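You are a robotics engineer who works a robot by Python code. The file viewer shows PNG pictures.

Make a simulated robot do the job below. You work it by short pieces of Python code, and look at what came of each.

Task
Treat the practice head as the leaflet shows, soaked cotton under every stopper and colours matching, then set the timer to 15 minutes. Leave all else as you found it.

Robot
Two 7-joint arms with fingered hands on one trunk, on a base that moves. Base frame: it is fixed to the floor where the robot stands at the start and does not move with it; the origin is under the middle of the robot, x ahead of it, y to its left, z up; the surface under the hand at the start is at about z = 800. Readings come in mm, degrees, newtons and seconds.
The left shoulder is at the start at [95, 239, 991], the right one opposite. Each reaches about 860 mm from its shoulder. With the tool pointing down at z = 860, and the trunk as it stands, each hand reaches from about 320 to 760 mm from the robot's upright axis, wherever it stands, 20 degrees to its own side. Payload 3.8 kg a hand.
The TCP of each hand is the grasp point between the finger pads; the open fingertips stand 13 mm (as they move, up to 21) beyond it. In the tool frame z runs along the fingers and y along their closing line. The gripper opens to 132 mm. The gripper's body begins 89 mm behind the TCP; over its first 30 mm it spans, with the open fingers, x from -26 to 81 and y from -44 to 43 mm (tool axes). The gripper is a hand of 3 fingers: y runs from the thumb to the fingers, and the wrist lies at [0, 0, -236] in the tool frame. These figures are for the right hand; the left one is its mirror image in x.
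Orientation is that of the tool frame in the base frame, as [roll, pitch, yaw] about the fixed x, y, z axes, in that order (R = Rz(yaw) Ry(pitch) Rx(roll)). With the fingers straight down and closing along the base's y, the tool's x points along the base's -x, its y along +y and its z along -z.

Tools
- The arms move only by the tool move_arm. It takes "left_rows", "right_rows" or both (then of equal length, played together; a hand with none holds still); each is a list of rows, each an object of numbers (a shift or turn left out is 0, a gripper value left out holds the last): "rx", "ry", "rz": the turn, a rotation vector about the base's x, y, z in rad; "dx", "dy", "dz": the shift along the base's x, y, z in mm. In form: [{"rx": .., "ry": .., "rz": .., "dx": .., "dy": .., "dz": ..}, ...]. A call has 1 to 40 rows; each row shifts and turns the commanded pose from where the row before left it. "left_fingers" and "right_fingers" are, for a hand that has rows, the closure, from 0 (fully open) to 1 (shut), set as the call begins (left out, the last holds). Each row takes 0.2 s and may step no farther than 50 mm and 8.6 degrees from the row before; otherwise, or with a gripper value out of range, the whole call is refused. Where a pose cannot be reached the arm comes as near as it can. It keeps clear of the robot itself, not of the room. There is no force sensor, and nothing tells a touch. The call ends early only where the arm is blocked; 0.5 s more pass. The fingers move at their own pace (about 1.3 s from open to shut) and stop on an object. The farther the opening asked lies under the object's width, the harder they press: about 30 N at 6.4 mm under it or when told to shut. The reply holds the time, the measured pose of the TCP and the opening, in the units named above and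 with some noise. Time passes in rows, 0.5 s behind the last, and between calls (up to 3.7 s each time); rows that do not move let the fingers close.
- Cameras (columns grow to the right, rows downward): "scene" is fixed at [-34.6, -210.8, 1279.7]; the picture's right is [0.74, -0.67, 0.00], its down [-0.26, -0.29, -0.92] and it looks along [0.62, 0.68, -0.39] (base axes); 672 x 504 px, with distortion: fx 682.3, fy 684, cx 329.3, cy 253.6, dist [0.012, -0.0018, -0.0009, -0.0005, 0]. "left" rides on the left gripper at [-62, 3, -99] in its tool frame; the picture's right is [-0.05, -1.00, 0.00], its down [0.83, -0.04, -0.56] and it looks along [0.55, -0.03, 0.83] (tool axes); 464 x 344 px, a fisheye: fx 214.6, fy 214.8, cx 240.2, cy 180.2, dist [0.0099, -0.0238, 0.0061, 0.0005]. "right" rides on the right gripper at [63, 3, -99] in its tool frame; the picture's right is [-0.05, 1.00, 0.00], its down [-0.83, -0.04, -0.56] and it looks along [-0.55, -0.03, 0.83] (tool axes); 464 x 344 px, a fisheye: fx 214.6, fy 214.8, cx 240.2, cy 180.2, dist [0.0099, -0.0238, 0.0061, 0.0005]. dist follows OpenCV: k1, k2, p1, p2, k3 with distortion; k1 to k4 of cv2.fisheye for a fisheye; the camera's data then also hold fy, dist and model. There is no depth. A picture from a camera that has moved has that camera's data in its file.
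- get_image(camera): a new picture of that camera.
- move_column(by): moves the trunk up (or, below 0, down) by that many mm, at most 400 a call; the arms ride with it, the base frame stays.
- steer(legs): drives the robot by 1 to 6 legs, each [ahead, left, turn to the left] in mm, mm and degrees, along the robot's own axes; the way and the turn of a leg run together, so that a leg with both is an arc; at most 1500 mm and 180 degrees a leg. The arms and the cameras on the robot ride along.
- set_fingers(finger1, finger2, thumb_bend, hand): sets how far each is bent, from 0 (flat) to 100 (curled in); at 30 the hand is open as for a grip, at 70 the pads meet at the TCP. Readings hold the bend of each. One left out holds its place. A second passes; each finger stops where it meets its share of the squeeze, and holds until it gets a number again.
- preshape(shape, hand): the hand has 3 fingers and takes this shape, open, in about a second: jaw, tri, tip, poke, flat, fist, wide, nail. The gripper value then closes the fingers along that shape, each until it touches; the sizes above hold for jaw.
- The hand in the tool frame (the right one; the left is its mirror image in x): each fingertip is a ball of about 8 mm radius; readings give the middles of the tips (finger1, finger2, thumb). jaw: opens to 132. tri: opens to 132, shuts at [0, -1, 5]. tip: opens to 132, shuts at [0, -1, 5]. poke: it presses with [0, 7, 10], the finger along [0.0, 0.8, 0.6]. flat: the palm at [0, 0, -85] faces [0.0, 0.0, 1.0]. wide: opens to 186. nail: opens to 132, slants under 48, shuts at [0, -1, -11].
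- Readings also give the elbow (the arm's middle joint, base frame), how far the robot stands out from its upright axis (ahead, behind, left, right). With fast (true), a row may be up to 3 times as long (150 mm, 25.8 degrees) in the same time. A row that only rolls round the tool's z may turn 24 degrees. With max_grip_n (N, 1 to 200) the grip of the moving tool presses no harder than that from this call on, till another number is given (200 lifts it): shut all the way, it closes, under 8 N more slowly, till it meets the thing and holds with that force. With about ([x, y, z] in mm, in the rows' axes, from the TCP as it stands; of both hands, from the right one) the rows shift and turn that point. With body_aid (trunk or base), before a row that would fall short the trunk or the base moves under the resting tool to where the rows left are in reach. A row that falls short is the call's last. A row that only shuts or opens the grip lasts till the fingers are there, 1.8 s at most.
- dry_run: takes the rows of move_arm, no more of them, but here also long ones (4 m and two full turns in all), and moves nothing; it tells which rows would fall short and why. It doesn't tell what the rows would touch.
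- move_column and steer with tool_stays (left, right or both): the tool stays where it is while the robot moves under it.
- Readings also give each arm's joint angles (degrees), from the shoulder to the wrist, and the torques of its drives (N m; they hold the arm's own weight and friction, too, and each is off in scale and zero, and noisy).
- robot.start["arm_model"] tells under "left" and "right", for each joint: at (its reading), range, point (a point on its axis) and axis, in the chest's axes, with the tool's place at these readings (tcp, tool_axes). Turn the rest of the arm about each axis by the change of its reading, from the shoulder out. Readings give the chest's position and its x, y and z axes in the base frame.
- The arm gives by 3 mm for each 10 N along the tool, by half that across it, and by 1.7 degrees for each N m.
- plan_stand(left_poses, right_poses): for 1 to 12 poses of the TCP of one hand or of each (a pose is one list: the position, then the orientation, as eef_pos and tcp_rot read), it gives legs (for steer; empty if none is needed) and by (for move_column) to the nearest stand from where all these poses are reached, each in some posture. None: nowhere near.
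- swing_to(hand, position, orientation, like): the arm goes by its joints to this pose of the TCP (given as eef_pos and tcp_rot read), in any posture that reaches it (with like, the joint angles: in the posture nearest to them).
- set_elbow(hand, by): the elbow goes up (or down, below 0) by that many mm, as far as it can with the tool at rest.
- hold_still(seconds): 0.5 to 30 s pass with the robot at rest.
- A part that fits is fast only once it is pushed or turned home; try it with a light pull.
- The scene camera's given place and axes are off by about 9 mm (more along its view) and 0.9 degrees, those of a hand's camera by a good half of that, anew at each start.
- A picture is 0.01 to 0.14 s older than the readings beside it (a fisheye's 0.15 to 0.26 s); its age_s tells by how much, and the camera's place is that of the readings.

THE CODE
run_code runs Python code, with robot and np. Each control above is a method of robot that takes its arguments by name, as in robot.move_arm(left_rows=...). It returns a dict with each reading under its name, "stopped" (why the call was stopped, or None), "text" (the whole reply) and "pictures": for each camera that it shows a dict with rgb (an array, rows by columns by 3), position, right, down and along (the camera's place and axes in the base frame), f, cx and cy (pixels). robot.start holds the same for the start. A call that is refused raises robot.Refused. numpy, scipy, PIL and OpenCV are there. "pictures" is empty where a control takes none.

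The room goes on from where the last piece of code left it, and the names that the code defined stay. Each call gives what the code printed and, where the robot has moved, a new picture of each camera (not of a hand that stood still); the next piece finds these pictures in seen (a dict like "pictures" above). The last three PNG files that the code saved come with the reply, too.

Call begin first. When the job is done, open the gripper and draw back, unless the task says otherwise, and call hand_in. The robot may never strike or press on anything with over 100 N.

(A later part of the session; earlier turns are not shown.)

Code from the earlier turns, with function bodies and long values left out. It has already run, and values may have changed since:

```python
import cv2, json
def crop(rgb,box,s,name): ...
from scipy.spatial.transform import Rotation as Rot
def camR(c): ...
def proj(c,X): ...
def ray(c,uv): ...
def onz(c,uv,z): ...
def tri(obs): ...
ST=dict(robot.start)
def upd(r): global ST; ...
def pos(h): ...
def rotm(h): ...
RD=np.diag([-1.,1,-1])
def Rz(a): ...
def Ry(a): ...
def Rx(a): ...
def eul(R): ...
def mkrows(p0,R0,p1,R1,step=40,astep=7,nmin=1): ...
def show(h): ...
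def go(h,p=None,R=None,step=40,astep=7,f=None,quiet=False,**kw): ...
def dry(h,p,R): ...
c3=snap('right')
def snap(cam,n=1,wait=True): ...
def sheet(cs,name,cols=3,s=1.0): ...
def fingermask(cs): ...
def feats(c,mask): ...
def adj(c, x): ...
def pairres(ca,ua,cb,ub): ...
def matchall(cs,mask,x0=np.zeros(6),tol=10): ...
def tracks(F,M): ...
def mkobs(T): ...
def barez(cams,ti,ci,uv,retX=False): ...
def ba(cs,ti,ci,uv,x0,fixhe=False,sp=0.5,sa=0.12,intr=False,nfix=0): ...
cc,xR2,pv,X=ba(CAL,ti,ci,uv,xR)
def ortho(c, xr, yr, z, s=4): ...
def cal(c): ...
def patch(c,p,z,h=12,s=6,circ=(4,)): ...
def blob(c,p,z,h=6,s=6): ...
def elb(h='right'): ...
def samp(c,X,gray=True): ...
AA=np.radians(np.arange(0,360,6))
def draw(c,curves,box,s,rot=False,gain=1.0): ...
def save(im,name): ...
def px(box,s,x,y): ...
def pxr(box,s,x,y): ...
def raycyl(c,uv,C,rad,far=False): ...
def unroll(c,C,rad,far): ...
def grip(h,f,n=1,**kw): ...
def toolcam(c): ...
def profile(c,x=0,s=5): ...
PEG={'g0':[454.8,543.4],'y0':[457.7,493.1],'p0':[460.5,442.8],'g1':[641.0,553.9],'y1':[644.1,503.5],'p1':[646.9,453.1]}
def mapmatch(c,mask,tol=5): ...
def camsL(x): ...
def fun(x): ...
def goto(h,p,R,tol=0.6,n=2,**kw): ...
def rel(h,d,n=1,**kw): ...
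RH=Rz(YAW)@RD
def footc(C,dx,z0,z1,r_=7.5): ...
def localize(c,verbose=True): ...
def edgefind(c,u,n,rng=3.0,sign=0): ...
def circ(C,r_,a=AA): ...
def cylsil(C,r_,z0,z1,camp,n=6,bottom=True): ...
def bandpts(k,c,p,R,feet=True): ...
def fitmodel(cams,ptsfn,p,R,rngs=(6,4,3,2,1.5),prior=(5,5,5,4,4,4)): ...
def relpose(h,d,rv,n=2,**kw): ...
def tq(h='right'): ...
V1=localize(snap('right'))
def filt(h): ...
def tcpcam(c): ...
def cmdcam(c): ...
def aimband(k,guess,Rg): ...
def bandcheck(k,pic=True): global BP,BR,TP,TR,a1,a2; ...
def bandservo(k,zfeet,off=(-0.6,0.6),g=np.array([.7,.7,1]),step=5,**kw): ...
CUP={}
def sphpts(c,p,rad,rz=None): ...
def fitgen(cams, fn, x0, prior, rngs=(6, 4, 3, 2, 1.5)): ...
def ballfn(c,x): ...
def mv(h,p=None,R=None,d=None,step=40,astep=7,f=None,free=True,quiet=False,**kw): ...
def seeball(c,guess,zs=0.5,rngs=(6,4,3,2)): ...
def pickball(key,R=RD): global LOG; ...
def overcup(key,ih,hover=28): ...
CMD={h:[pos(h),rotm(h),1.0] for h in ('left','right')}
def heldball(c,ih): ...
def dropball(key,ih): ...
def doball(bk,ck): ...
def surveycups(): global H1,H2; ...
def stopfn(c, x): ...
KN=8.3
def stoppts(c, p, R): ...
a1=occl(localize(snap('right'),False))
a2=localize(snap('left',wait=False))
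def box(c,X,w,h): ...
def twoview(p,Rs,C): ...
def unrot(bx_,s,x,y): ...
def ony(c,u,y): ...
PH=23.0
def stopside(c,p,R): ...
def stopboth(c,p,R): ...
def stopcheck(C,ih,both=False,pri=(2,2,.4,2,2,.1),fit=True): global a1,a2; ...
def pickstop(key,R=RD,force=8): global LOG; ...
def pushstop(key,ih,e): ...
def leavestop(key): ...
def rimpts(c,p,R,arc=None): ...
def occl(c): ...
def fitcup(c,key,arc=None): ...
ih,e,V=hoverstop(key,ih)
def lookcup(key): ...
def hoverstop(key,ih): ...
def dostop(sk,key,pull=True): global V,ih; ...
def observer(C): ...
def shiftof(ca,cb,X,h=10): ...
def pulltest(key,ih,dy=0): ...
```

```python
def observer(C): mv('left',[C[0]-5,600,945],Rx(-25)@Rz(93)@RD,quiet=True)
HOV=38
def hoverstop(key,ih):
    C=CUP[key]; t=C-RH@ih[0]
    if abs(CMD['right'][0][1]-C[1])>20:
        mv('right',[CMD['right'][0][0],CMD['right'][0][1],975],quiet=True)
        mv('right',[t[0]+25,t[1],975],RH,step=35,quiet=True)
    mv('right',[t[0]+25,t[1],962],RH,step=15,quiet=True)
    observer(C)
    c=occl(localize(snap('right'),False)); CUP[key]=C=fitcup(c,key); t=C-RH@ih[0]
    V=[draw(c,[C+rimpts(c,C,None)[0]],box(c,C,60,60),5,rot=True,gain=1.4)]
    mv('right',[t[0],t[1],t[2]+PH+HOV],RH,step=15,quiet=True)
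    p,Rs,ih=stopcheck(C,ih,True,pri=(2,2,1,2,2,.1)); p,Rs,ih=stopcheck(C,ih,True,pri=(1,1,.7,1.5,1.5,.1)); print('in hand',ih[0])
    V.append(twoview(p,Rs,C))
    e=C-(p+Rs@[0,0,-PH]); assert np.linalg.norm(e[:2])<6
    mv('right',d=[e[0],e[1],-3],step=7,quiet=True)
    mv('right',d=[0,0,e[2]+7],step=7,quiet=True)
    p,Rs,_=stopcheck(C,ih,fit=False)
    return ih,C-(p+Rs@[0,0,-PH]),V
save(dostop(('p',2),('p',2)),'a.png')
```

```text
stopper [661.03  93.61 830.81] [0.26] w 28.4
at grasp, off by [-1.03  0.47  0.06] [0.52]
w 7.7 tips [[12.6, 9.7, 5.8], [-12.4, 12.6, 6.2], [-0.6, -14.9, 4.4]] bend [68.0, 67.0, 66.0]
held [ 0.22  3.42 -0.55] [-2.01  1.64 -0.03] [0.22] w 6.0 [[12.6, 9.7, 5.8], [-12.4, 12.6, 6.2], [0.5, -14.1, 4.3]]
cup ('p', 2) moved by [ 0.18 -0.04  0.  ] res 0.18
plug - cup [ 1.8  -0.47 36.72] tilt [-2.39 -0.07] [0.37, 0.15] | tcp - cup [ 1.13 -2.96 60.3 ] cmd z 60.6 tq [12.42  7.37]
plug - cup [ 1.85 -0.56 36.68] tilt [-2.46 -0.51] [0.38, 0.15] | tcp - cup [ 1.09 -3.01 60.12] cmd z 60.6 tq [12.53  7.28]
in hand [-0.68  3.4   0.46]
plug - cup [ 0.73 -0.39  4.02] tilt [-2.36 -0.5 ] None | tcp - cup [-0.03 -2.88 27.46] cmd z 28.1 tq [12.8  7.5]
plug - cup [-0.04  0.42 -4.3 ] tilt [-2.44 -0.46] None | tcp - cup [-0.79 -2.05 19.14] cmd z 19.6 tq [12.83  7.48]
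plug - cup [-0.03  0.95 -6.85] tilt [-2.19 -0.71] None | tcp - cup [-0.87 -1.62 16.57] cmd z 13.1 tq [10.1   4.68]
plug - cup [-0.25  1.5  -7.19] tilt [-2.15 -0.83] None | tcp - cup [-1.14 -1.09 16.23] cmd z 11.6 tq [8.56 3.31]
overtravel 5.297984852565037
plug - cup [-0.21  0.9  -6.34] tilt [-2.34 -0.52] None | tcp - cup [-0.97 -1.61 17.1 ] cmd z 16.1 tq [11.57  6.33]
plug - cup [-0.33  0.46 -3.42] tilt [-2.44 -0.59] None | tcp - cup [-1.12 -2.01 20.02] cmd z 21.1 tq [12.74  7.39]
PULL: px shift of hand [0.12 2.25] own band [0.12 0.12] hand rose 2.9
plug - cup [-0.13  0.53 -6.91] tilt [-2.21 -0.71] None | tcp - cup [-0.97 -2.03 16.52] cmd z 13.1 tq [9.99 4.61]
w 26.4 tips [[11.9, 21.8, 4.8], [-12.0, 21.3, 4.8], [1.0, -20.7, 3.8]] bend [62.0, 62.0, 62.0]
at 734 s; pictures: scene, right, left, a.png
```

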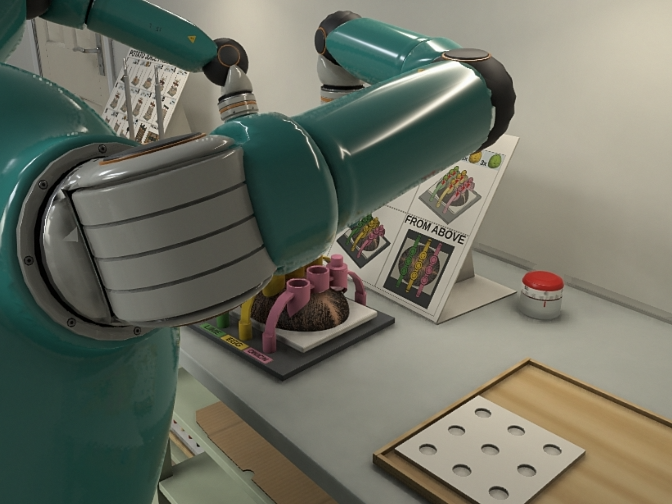

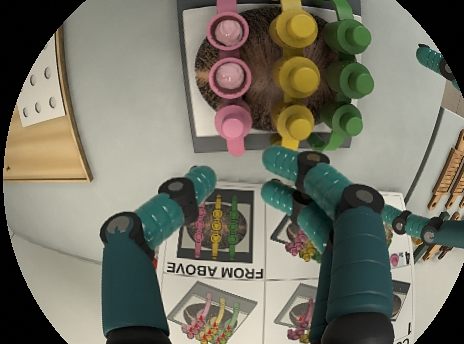

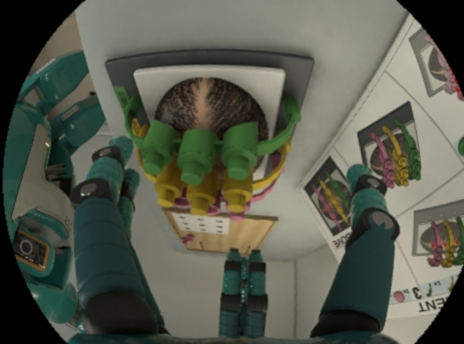

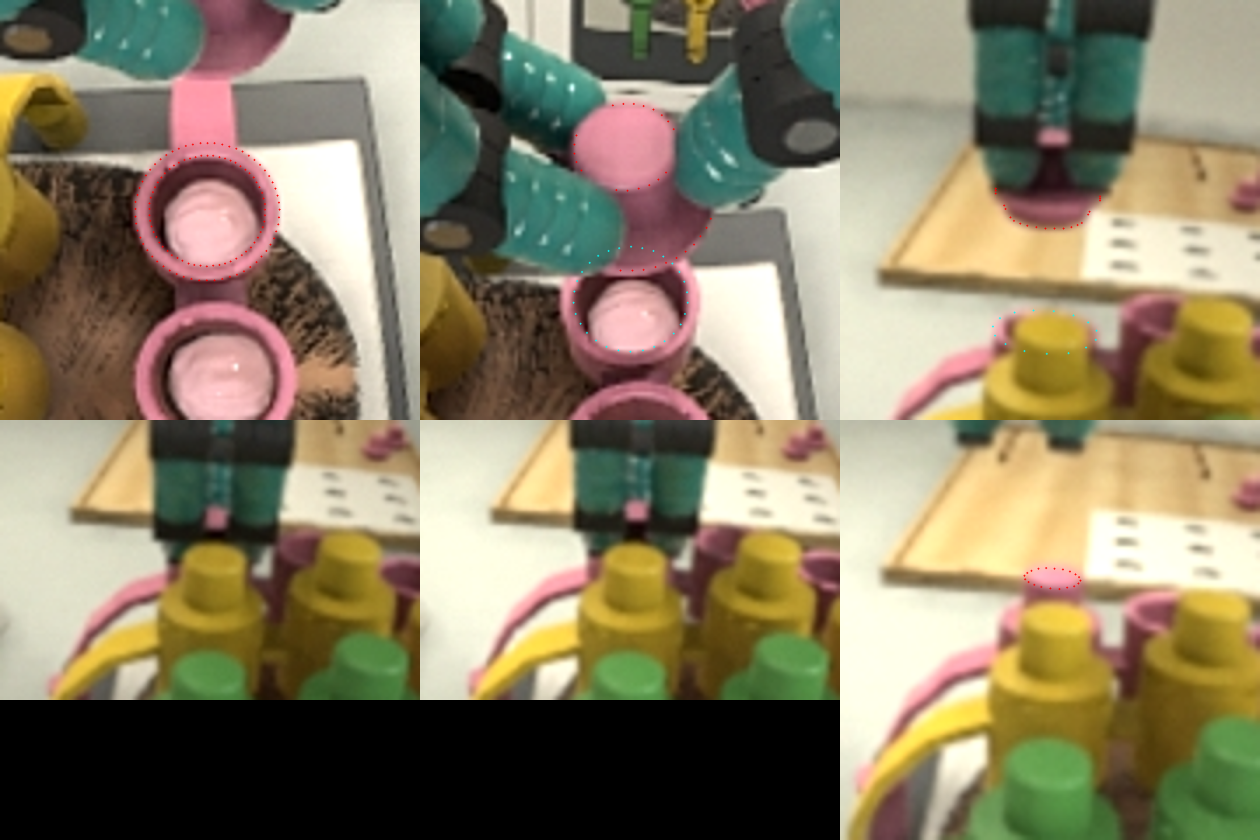

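```python
def pulltest(key,ih,dy=0):
    C=CUP[key]; k=key[0]; other=CUP[k,0]+[-27,0,-11]
    p,Rs,_=stopcheck(C,ih,fit=False); ca=a1; la=a2; v0=draw(a2,[],box(la,C,60,40),5,rot=True,gain=1.4)
    mv('right',d=[0,0,5],step=1.1,quiet=True,free=False); p,Rs,_=stopcheck(C,ih,fit=False); v1=draw(a2,[],box(la,C,60,40),5,rot=True,gain=1.4)
    st=shiftof(la,a2,np.array([548,600,826.]),20)
    print('PULL: px shift of hand',shiftof(la,a2,C+[0,25,45],12)-st,'own strap',shiftof(la,a2,other,6)-st,'hand rose',round(tcpcam(a1)[0][2]-tcpcam(ca)[0][2],1))
    mv('right',d=[0,dy,-5],step=1.2,quiet=True,free=False)
    mv('right',d=[0,0,-3],step=1.5,quiet=True,free=False); p,Rs,_=stopcheck(C,ih,fit=False)
    mv('right',d=[0,0,3],step=1.5,quiet=True,free=False)
    return np.hstack([v0,v1])
save(dostop(('p',1),('p',1)),'a.png')
save(dostop(('p',0),('p',0)),'b.png')
```

```text
stopper [458.18 -23.45 830.83] [0.32] w 29.5
at grasp, off by [-1.48  0.81  0.05] [0.29]
w 9.6 tips [[12.3, 14.0, 5.4], [-11.5, 14.4, 5.5], [0.0, -11.7, 4.1]] bend [67.0, 66.0, 68.0]
held [-0.05  5.95 -0.59] [-3.08  3.65 -0.1 ] [0.35] w 8.5 [[12.0, 12.8, 5.5], [-11.5, 14.4, 5.5], [-0.4, -11.1, 4.0]]
cup ('p', 1) moved by [-0.   -1.45  0.01] res 0.19
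plug - cup [ 0.34 -2.13 39.11] tilt [-2.09  2.52] [0.47, 0.17] | tcp - cup [ 1.19 -6.67 62.24] cmd z 60.6 tq [12.06  7.43]
plug - cup [ 0.59 -1.96 38.9 ] tilt [-1.83  2.35] [0.66, 0.12] | tcp - cup [ 1.23 -6.51 62.26] cmd z 60.6 tq [12.43  7.57]
in hand [-0.57  5.32  0.39]
plug - cup [-1.11  0.71  2.7 ] tilt [-1.85  2.34] None | tcp - cup [-0.48 -3.84 26.06] cmd z 25.8 tq [12.15  7.52]
plug - cup [ 0.21  0.05 -5.14] tilt [-1.85  2.36] None | tcp - cup [ 0.85 -4.5  18.22] cmd z 18.6 tq [12.27  7.61]
plug - cup [-0.64  1.25 -6.4 ] tilt [-1.64  2.23] None | tcp - cup [-0.04 -3.39 16.94] cmd z 12.1 tq [9.55 3.95]
plug - cup [-0.6   1.45 -6.62] tilt [-1.51  2.07] None | tcp - cup [-0.06 -3.25 16.71] cmd z 10.6 tq [8.04 2.6 ]
overtravel 5.8548821609140305
plug - cup [-0.48  0.97 -5.97] tilt [-1.79  2.31] None | tcp - cup [ 0.15 -3.6  17.38] cmd z 15.7 tq [10.94  6.21]
plug - cup [ 0.53 -0.09 -3.25] tilt [-1.79  2.29] None | tcp - cup [ 1.15 -4.66 20.11] cmd z 20.7 tq [12.21  7.64]
PULL: px shift of hand [0.75 2.62] own strap [-0.12  1.75] hand rose 2.7
plug - cup [-0.69  0.52 -6.63] tilt [-1.6   2.13] None | tcp - cup [-0.13 -4.14 16.71] cmd z 12.7 tq [9.36 4.17]
w 28.1 tips [[12.4, 23.8, 4.4], [-11.4, 23.0, 5.0], [-0.7, -21.9, 4.4]] bend [60.0, 61.0, 63.0]
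stopper [433.57 -70.19 830.83] [0.37] w 27.4
at grasp, off by [-0.9   0.14  0.05] [0.35]
w 11.3 tips [[12.1, 11.9, 5.2], [-12.2, 11.3, 3.5], [0.0, -12.7, 3.0]] bend [68.0, 68.0, 67.0]
held [-0.49  4.54 -0.59] [-5.23  2.03 -0.09] [0.31] w 11.2 [[12.1, 11.9, 5.2], [-12.2, 11.5, 6.1], [0.0, -12.7, 3.0]]
cup ('p', 0) moved by [-0.59 -0.96  0.  ] res 0.18
plug - cup [-2.68 -3.16 38.19] tilt [-4.61  2.23] [0.52, 0.34] | tcp - cup [-1.63 -6.   60.2 ] cmd z 60.4 tq [11.72  7.55]
plug - cup [-3.04 -2.82 38.42] tilt [-3.97  2.93] [0.44, 0.5] | tcp - cup [-1.61 -5.83 60.38] cmd z 60.4 tq [11.56  7.33]
in hand [ 0.1   4.67 -0.95]
plug - cup [0.75 1.18 3.97] tilt [-4.03  2.96] None | tcp - cup [ 2.19 -1.8  25.93] cmd z 26.0 tq [11.26  7.68]
plug - cup [-0.61 -0.24 -4.79] tilt [-3.99  3.02] None | tcp - cup [ 0.86 -3.24 17.17] cmd z 17.5 tq [11.71  7.3 ]
plug - cup [-1.12  1.52 -6.06] tilt [-3.56  2.97] None | tcp - cup [ 0.34 -1.64 15.87] cmd z 11.0 tq [8.94 3.75]
overtravel 4.91053068232759
plug - cup [-0.93  0.6  -5.7 ] tilt [-3.87  2.75] None | tcp - cup [ 0.43 -2.44 16.26] cmd z 15.2 tq [11.22  6.54]
plug - cup [ 0.59 -0.21 -2.65] tilt [-3.92  2.76] None | tcp - cup [ 1.95 -3.24 19.31] cmd z 20.2 tq [11.86  7.86]
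PULL: px shift of hand [1.12 2.62] own strap [0.25 2.  ] hand rose 3.0
plug - cup [-0.86  0.68 -5.98] tilt [-3.71  2.68] None | tcp - cup [ 0.49 -2.42 15.96] cmd z 12.2 tq [9.41 4.38]
w 28.0 tips [[12.5, 22.4, 5.3], [-11.6, 23.3, 5.1], [0.6, -21.3, 3.8]] bend [62.0, 61.0, 62.0]
at 807 s; pictures: scene, right, left, a.png, b.png
```

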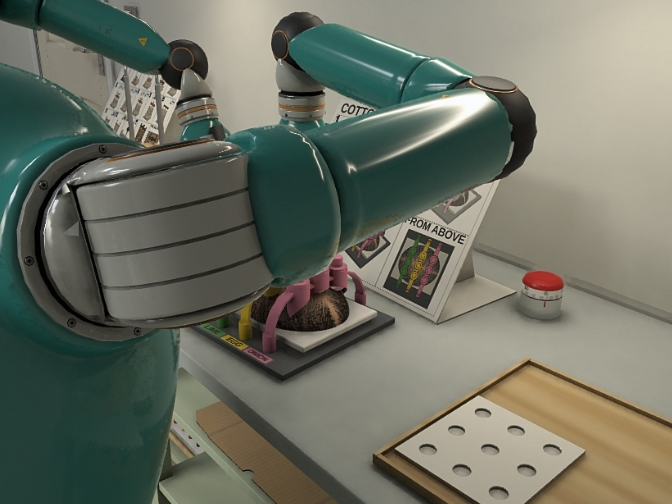

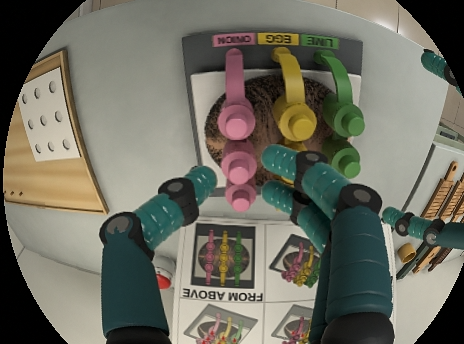

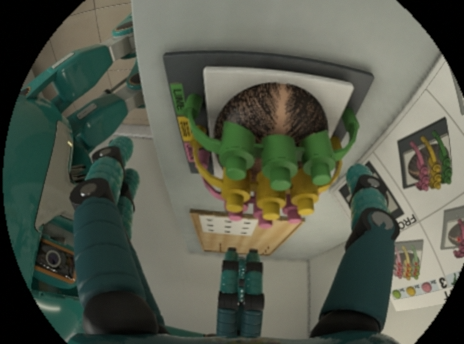

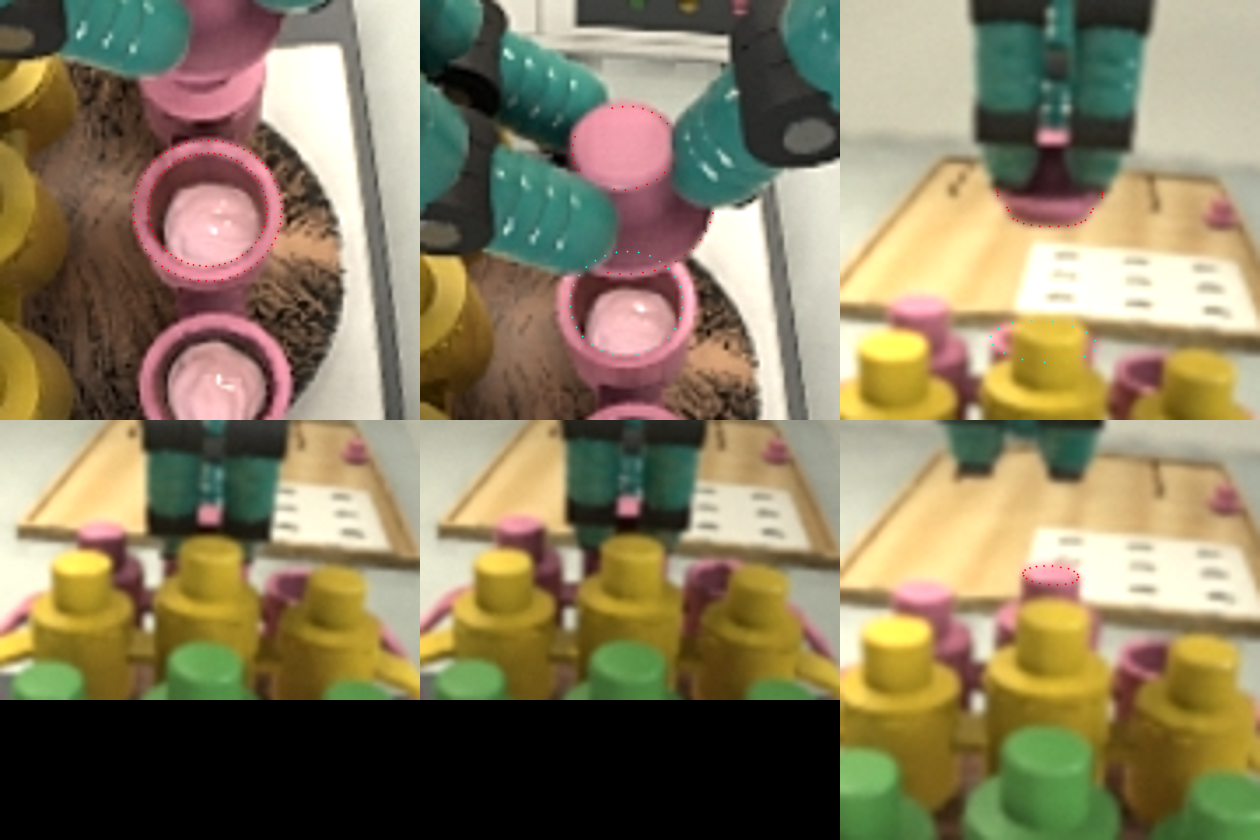

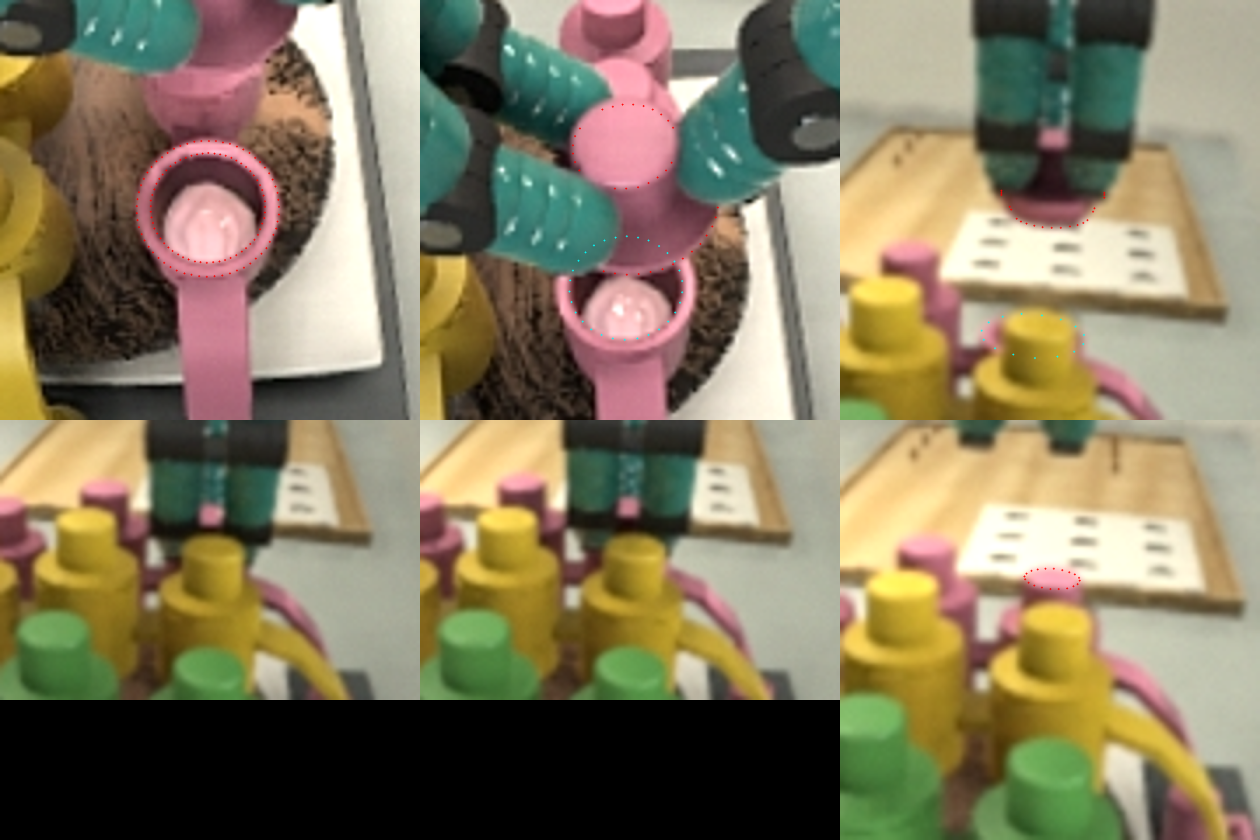

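```python
AM=robot.start['arm_model']
def fk(h,q=None):
    m=AM[h]; q=np.array(ST[h+'_joint angles'] if q is None else q); Rc=np.array(ST['chest axes']).T; pc=np.array(ST['chest position'])
    R=np.eye(3); t=np.zeros(3); P_=[];A_=[]
    for i in range(7):
        p=R@m['point'][i]+t; a=R@m['axis'][i]; P_.append(p);A_.append(a)
        Ri=Rot.from_rotvec(a/np.linalg.norm(a)*np.radians(q[i]-m['at'][i])).as_matrix(); R=Ri@R; t=Ri@(t-p)+p
    tcp=R@m['tcp']+t
    return pc+Rc@tcp,[pc+Rc@p for p in P_],[Rc@a for a in A_]
tcp,Pj,Aj=fk('right'); print(tcp,pos('right'))
J=np.array([np.cross(a,tcp-p) for p,a in zip(Pj,Aj)])/1000; print('Nm per N vertical',J[:,2])
```

```text
[525.03 446.95 970.88] [526.1 446.  972. ]
Nm per N vertical [ 0.39  0.1   0.32 -0.01 -0.   -0.   -0.  ]
at 807 s; pictures: none, as the robot has not moved
```

```python
def knobpts(c,p,R):
    Pm,Tm=circ([0,0,0],KN,AA[::2]); a=np.arctan2(*(c['position']-p)[[1,0]]); p2,t2=circ([0,0,-14.5],15.3,a+np.linspace(-1.5,1.5,20))
    return np.vstack([Pm,p2]),np.vstack([Tm,t2])
def seeknob(key):
    C=CUP[key]; mv('right',[C[0]+25,C[1]-4,970],RH,quiet=True,f=0.81)
    c=occl(localize(snap('right'),False)); best=None
    for dy in (-2,0,2):
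        p,R,res=fitmodel([c],knobpts,C+[0,dy,17],np.eye(3),rngs=(3,2,1.5,1.2),prior=(1.5,3,.1,.01,.01,.01))
        if best is None or res[0]<best[1]: best=(p,res[0])
    print('knob',key,best[0]-C,best[1]); CUP[key]=best[0]-[0,0,17]; CUP[key][2]=C[2]
    return draw(c,[best[0]+knobpts(c,best[0],None)[0]],box(c,C,60,40),5,rot=True,gain=1.4)
def gripknob(key,force=8):
    global ih
    v=seeknob(key); C=CUP[key]; ih=[np.array([0,3.8,0.0]),RD.T.copy()]
    t=C+[0,0,17]-RH@ih[0]
    mv('right',t+[0,0,24],step=15,quiet=True); observer(C)
    c=localize(snap('right'),False); e=t-tcpcam(c)[0]
    mv('right',d=[e[0],e[1],-3],quiet=True); mv('right',d=[0,0,e[2]+3],step=5,quiet=True)
    c=localize(snap('right'),False); print('grasp error',t-tcpcam(c)[0])
    grip('right',1.0,max_grip_n=force)
    return v
key=('p',1); v=gripknob(key,10); C=CUP[key]
p,Rs,_=stopcheck(C,ih,fit=False)
mv('right',d=[0,448.6-C[1],0],quiet=True,free=False)
for i in range(3):
    mv('right',d=[0,0,-4.3],step=1.2,quiet=True,free=False); p,Rs,_=stopcheck(C,ih,fit=False)
over=tcpcam(a1)[0][2]-CMD['right'][0][2]
mv('right',d=[0,0,over-0.8],step=2,quiet=True,free=False)
pv=pulltest(key,ih); save(np.hstack([v,pv]),'a.png')
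```

```text
knob ('p', 1) [-0.55  0.81 16.99] 0.26
grasp error [1.32 0.28 1.43]
w 12.2 tips [[11.0, 14.1, 6.7], [-12.3, 15.9, 5.8], [-0.3, -15.0, 4.0]] bend [66.0, 65.0, 66.0]
plug - cup [-1.29  0.95 -7.3 ] tilt [ 0.21 -0.1 ] None | tcp - cup [-1.12 -2.93 15.69] cmd z 16.0 tq [11.83  6.86]
plug - cup [-1.29  1.59 -7.54] tilt [ 0.35 -0.28] None | tcp - cup [-1.18 -2.34 15.44] cmd z 11.7 tq [8.58 3.27]
plug - cup [-1.17  1.74 -7.77] tilt [ 0.32 -0.46] None | tcp - cup [-1.14 -2.19 15.21] cmd z 7.4 tq [6.48 0.95]
plug - cup [-1.17  1.82 -8.03] tilt [ 0.32 -0.59] None | tcp - cup [-1.2  -2.11 14.94] cmd z 3.1 tq [ 4.63 -1.12]
plug - cup [-1.29  1.44 -7.59] tilt [ 0.14 -0.32] None | tcp - cup [-1.21 -2.42 15.4 ] cmd z 14.1 tq [10.54  5.79]
plug - cup [-1.42  1.28 -5.02] tilt [ 0.11 -0.08] None | tcp - cup [-1.24 -2.56 17.97] cmd z 19.1 tq [12.22  7.75]
PULL: px shift of hand [-0.5   2.12] own strap [-0.25  1.62] hand rose 2.6
plug - cup [-1.79  1.89 -7.43] tilt [ 0.19 -0.1 ] None | tcp - cup [-1.61 -1.98 15.56] cmd z 11.1 tq [9.22 3.86]
at 826 s; pictures: scene, right, left, a.png
```

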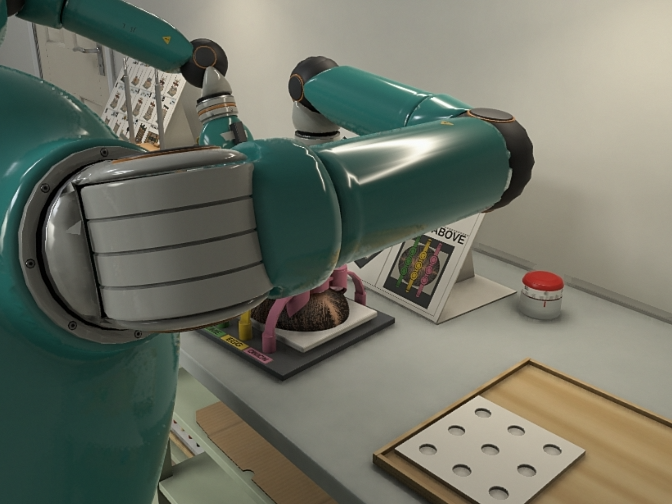

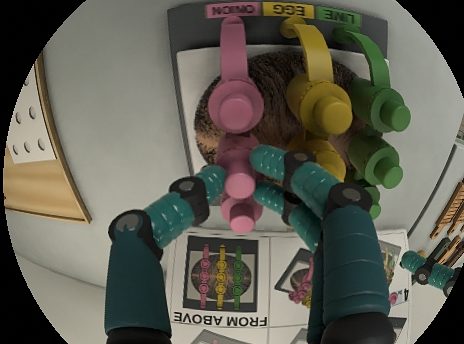

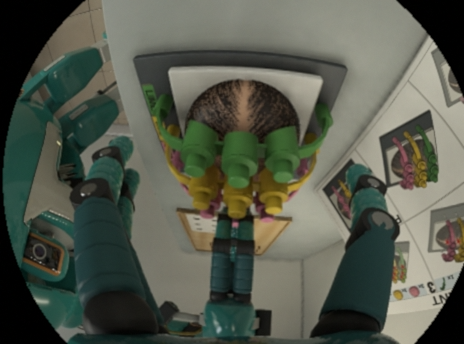

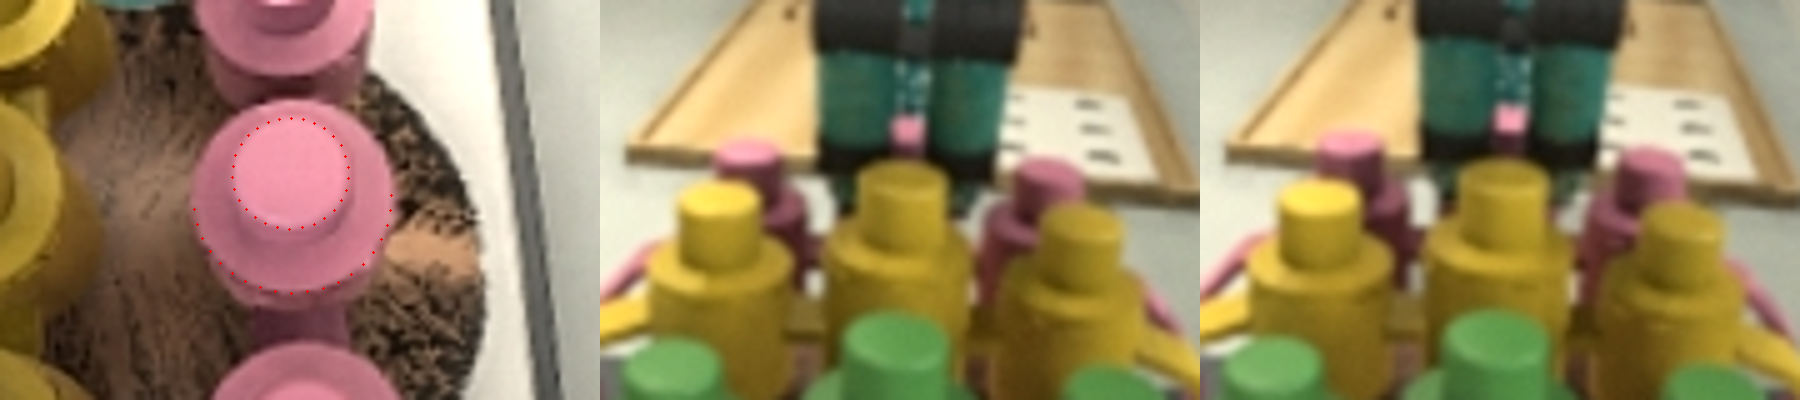

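```python
lv=leavestop(key)
def pulltest(key,ih,dy=0):
    C=CUP[key]; k=key[0]; other=CUP[k,0 if key[1]==1 else 1]+[0,0,14]
    p,Rs,_=stopcheck(C,ih,fit=False); ca=a1; la=a2; v0=draw(a2,[],box(la,C,60,40),5,rot=True,gain=1.4)
    mv('right',d=[0,0,5],step=1.1,quiet=True,free=False); p,Rs,_=stopcheck(C,ih,fit=False); v1=draw(a2,[],box(la,C,60,40),5,rot=True,gain=1.4)
    st=shiftof(la,a2,np.array([548,600,826.]),20)
    print('PULL: px shift of hand',shiftof(la,a2,C+[0,25,45],12)-st,'own band',shiftof(la,a2,other,9)-st,'hand rose',round(tcpcam(a1)[0][2]-tcpcam(ca)[0][2],1))
    mv('right',d=[0,dy,-5],step=1.2,quiet=True,free=False)
    mv('right',d=[0,0,-3],step=1.5,quiet=True,free=False); p,Rs,_=stopcheck(C,ih,fit=False)
    mv('right',d=[0,0,3],step=1.5,quiet=True,free=False)
    return np.hstack([v0,v1])
def observer(C): mv('left',[C[0]-5,max(C[1]+100,610),925],Rx(-28)@Rz(93)@RD,quiet=True)
rows=[]
for key in (('y',2),('g',0)):
    observer(CUP[key])
    v=gripknob(key,8); C=CUP[key]
    mv('right',d=[0,0,-6],step=1.2,quiet=True,free=False); p,Rs,_=stopcheck(C,ih,fit=False)
    over=tcpcam(a1)[0][2]-CMD['right'][0][2]
    mv('right',d=[0,0,over-0.8],step=2,quiet=True,free=False)
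    pv=pulltest(key,ih); rows.append(np.hstack([v,pv])); leavestop(key)
sheet(rows,'a.png',cols=1,s=0.8)
```

```text
w 27.2 tips [[12.4, 21.3, 4.7], [-12.3, 21.7, 5.2], [-0.3, -22.3, 3.4]] bend [62.0, 62.0, 62.0]
knob ('y', 2) [-1.   -1.06 16.99] 0.26
grasp error [-0.25  0.77 -0.77]
w 10.5 tips [[11.2, 12.5, 5.0], [-12.0, 11.8, 5.2], [0.8, -14.1, 3.4]] bend [68.0, 68.0, 66.0]
plug - cup [ 0.56 -0.06 -6.34] tilt [ 0.3  -0.27] None | tcp - cup [ 0.66 -3.98 16.64] cmd z 11.5 tq [9.25 3.34]
plug - cup [ 0.62 -0.61 -6.2 ] tilt [ 0.04 -0.17] None | tcp - cup [ 0.76 -4.43 16.8 ] cmd z 15.8 tq [11.65  5.93]
plug - cup [ 0.09 -1.11 -3.07] tilt [-0.01 -0.02] None | tcp - cup [ 0.28 -4.91 19.93] cmd z 20.8 tq [13.12  7.26]
PULL: px shift of hand [-1.    2.75] own band [-0.75  1.5 ] hand rose 3.1
plug - cup [ 0.64  0.03 -6.28] tilt [ 0.22 -0.24] None | tcp - cup [ 0.75 -3.86 16.7 ] cmd z 12.8 tq [9.81 3.97]
w 28.1 tips [[12.2, 23.5, 4.3], [-11.8, 23.2, 5.5], [-0.3, -21.6, 4.0]] bend [61.0, 61.0, 62.0]
knob ('g', 0) [-1.45 -1.77 17.  ] 0.39
grasp error [ 1.62 -0.29  1.43]
w 13.8 tips [[12.4, 15.3, 5.5], [-12.6, 16.5, 4.8], [0.4, -14.7, 4.7]] bend [66.0, 65.0, 66.0]
plug - cup [-1.57  0.99 -8.15] tilt [ 0.29 -0.13] None | tcp - cup [-1.4  -2.93 14.83] cmd z 10.2 tq [8.51 3.36]
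plug - cup [-1.59  1.17 -7.72] tilt [ 0.14 -0.08] None | tcp - cup [-1.41 -2.68 15.27] cmd z 14.0 tq [10.67  6.12]
plug - cup [-1.84  0.95 -3.66] tilt [ 0.13 -0.18] None | tcp - cup [-1.7  -2.9  19.33] cmd z 19.0 tq [11.33  7.17]
PULL: px shift of hand [-0.5   4.38] own band [-0.12  4.  ] hand rose 4.1
plug - cup [-1.87  1.13 -8.15] tilt [ 0.17 -0.11] None | tcp - cup [-1.7  -2.73 14.84] cmd z 11.0 tq [9.54 4.52]
w 25.6 tips [[12.9, 20.6, 5.2], [-12.4, 21.1, 5.0], [0.4, -22.1, 4.0]] bend [62.0, 62.0, 62.0]
at 869 s; pictures: scene, right, left, a.png
```

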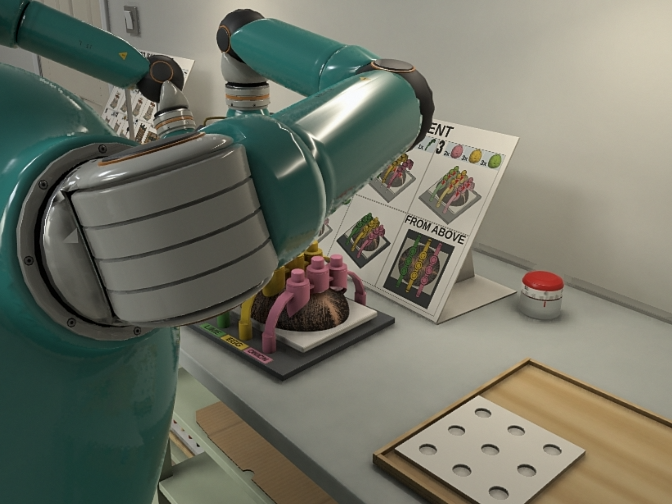

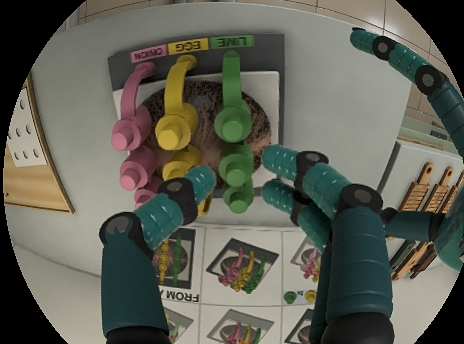

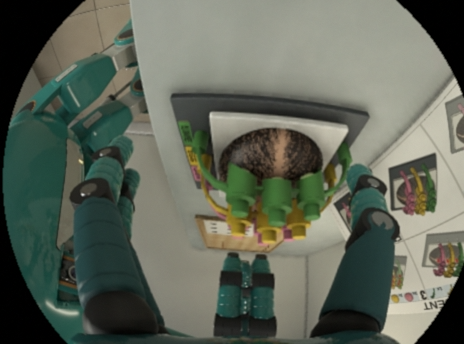

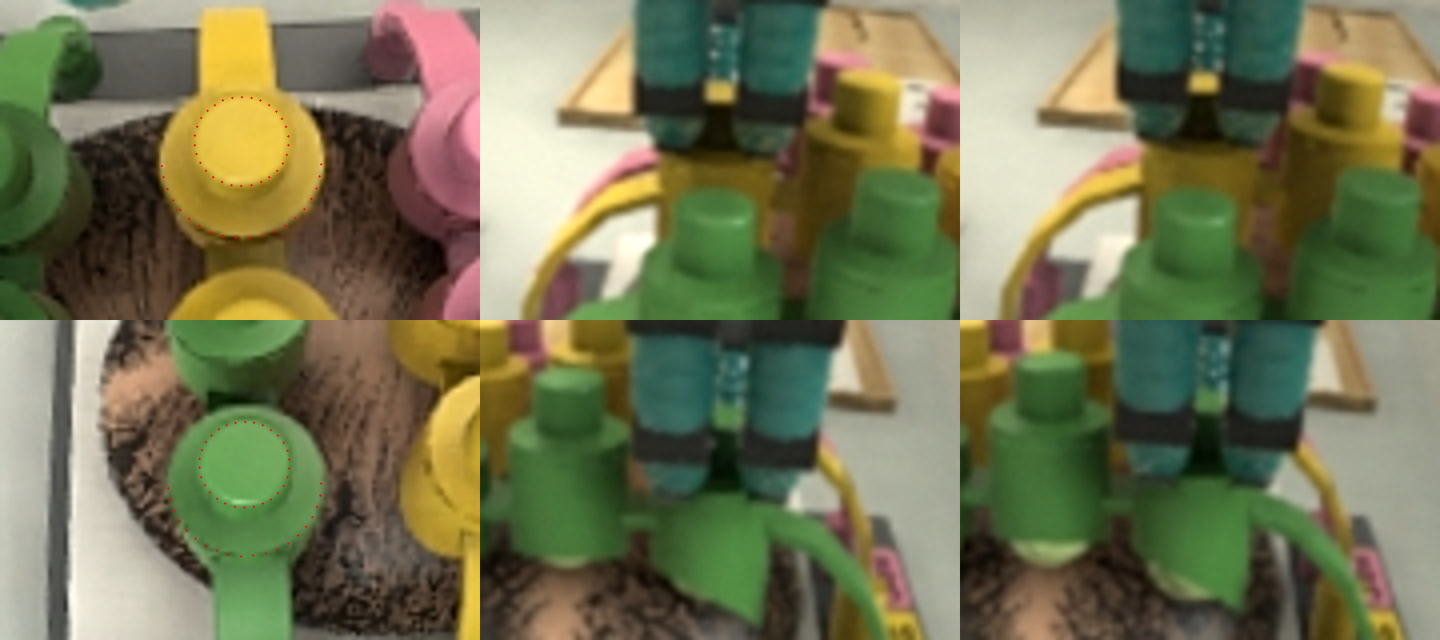

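```python
mv('left',[548,690,900],Rx(-28)@Rz(93)@RD,quiet=True)
mv('right',[480,490,975],RH,f=0.0,quiet=True)
mv('right',[430,493,925],Ry(-15)@RH,quiet=True)
mv('right',[420,493,880],Ry(-28)@RH,step=20)
F1=localize(snap('right')); F2=localize(snap('left',wait=False))
mv('right',[430,470,950],Ry(-10)@RH,quiet=True)
mv('right',[510,340,960],Rz(45)@RD,quiet=True)
mv('right',[550,345,880],Rx(20)@Rz(93)@RD,step=25)
F3=localize(snap('right'))
ftc=[circ(np.r_[PEG[k],812.3],8.5,AA[::3])[0] for k in PEG]
save(draw(F1,ftc[:3],(110,80,370,290),4.5,rot=True,gain=1.3),'a.png')
sheet([draw(F3,[ftc[2],ftc[5]],(100,100,380,280),4,rot=True,gain=1.3),draw(F2,[ftc[0],ftc[3]],(100,110,380,290),4,rot=True,gain=1.4)],'b.png',cols=1)
```

```text
right pos [420.  492.8 880. ] rot [-178.4   28.2 -176.2] w 131.7 q [113.8  10.2 -83.4 116.9  64.7 -99.6  37.1] t 872.3
right inl 125 / 130 tcp shift [-0.08 -1.12 -0.72] rot [ 0.02 -0.05  0.12]
left inl 33 / 46 tcp shift [-0.73  1.97 -0.55] rot [0.01 0.03 0.08]
right pos [550.8 344.6 879. ] rot [-178.8   19.9  -86.4] w 131.7 q [  87.3   53.   -58.6  111.8   87.2  -77.4 -107.9] t 877.8
right inl 101 / 124 tcp shift [0.37 0.18 0.2 ] rot [-0.03  0.09 -0.07]
at 878 s; pictures: scene, right, left, a.png, b.png
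```

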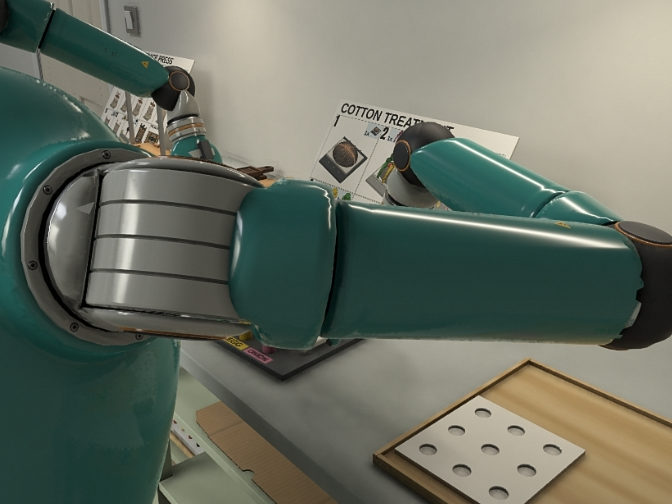

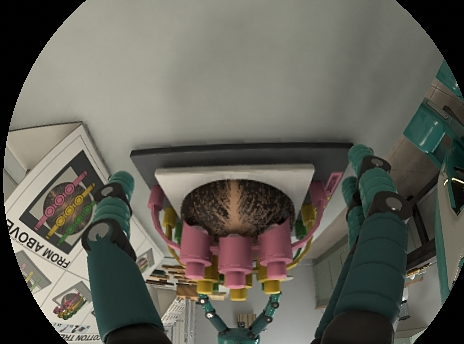

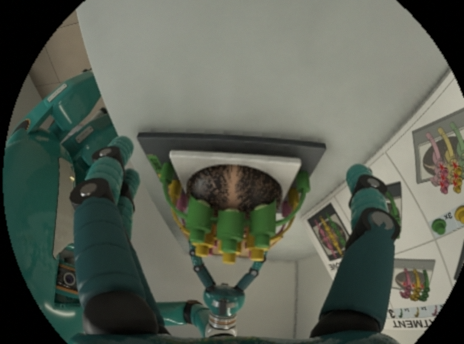

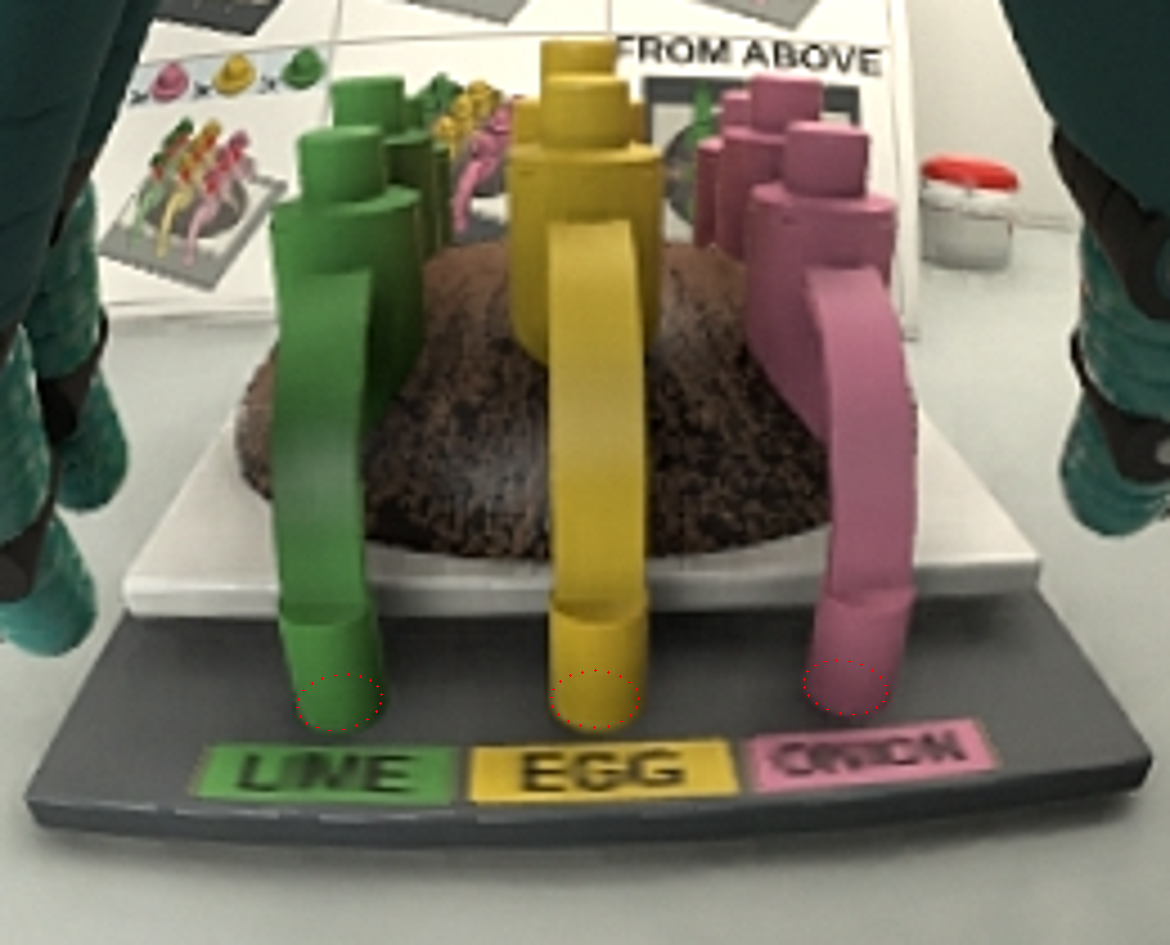

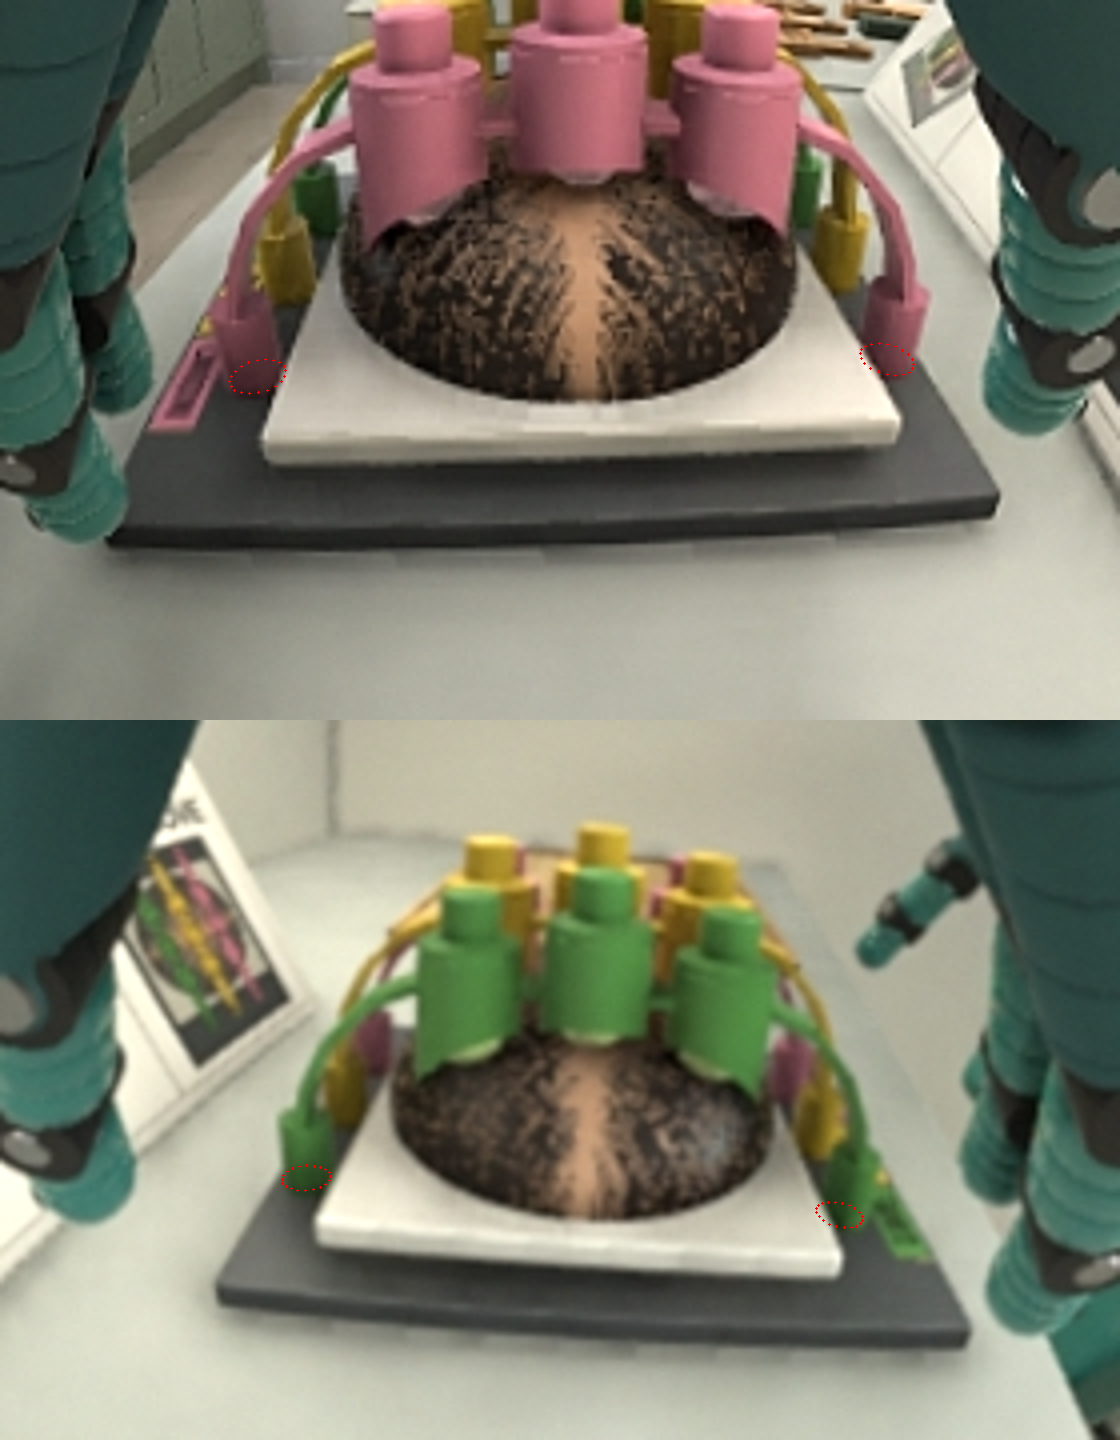

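```python
mv('left',d=[0,20,90],quiet=True)
mv('left',[470,760,1080],Rz(60)@RD)
mv('right',[560,290,950],Rz(60)@RD,quiet=True)
mv('right',[640,230,930],Ry(-20)@Rz(10)@RD,quiet=True)
K1=cmdcam(snap('right'))
T0,e=tri([(F1,pxr((110,80,370,290),4.5,970,172)),(V1,pxr((110,60,350,260),5,884,113)),(cal(c3),np.array([230.5,236.5]))]); print(T0,e)
save(draw(K1,[],box(K1,T0+[0,0,-25],60,50),7,rot=True,gain=1.2),'a.png')
print('leaflet corners',tri([(cc[4],np.array([168.,187.])),(cc[0],np.array([186.,235.5]))]))
```

```text
left pos [ 468.8  761.9 1079.1] rot [ 180.     0.4 -120. ] w 131.8 q [ -8.1 113.7  53.4 109.6 -62.3 101.8   6.7] t 881.1
[845.08 262.02 835.59] [[10.5, 17.5], [-5.6, -8.4], [-4.8, -9.0]]
leaflet corners (array([707.21, 351.44, 806.11]), [[-0.0, 0.0], [0.0, -0.0]])
at 885 s; pictures: scene, right, left, a.png
```

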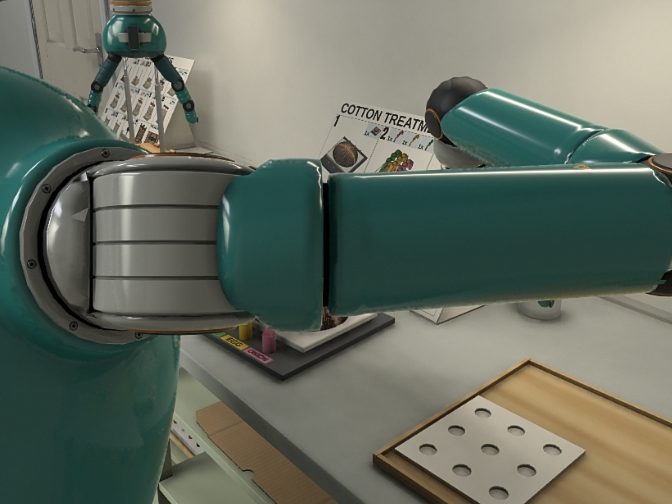

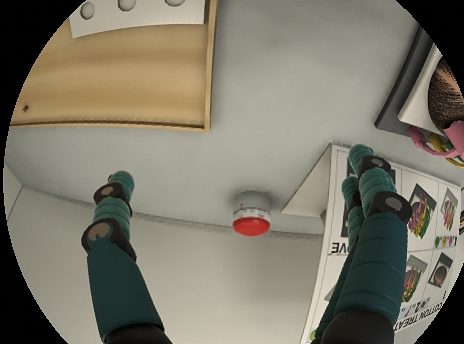

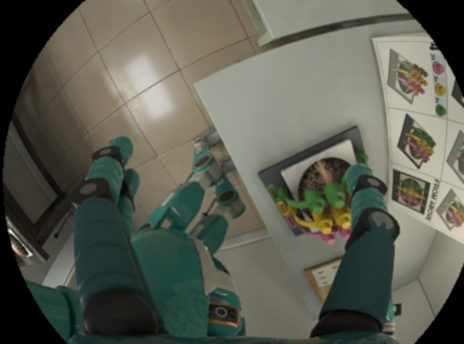

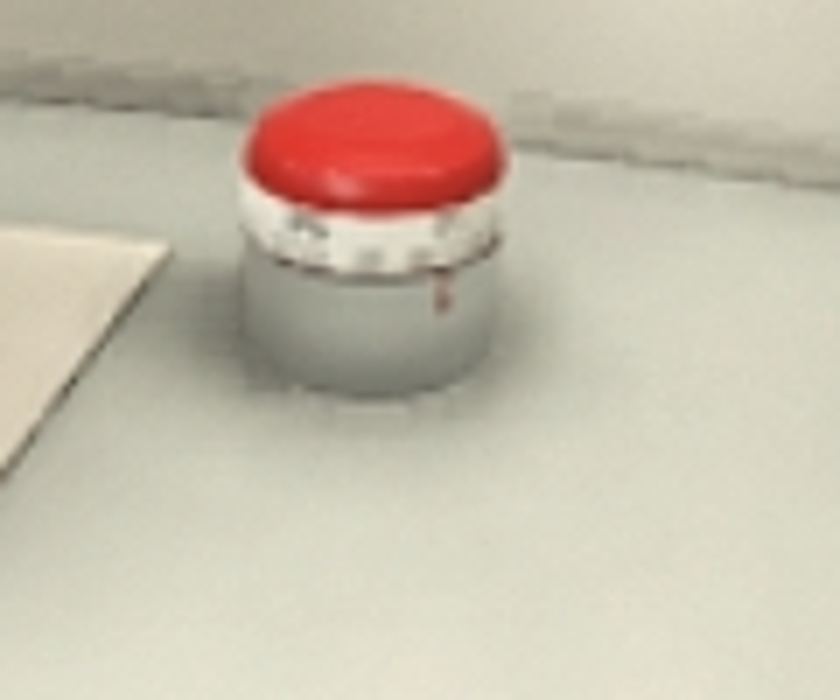

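```python
Rk=Rz(30)@Ry(-35)@RD
dry('right',[760,215,860],Rk)
mv('right',[720,195,890],Rk,step=25)
K2=cmdcam(snap('right'))
u1=unrot(box(K1,T0+[0,0,-25],60,50),7,378,125); print(u1)
save(draw(K2,[],(0,0,464,344),2.5,rot=True,gain=1.1),'a.png')
```

```text
every row is in reach
right fingertips at the last pose, as now bent (base frame): [[718.0, 276.0, 850.0], [735.0, 286.0, 864.0], [800.0, 152.0, 857.0]]
right pos [720.9 194.3 889.1] rot [-179.9   34.7 -149.9] w 131.7 q [ 82.2  68.8 -59.2 102.4  70.2 -56.7 -63.9] t 886.5
[250.43 229.57]
at 887 s; pictures: scene, right, a.png
```

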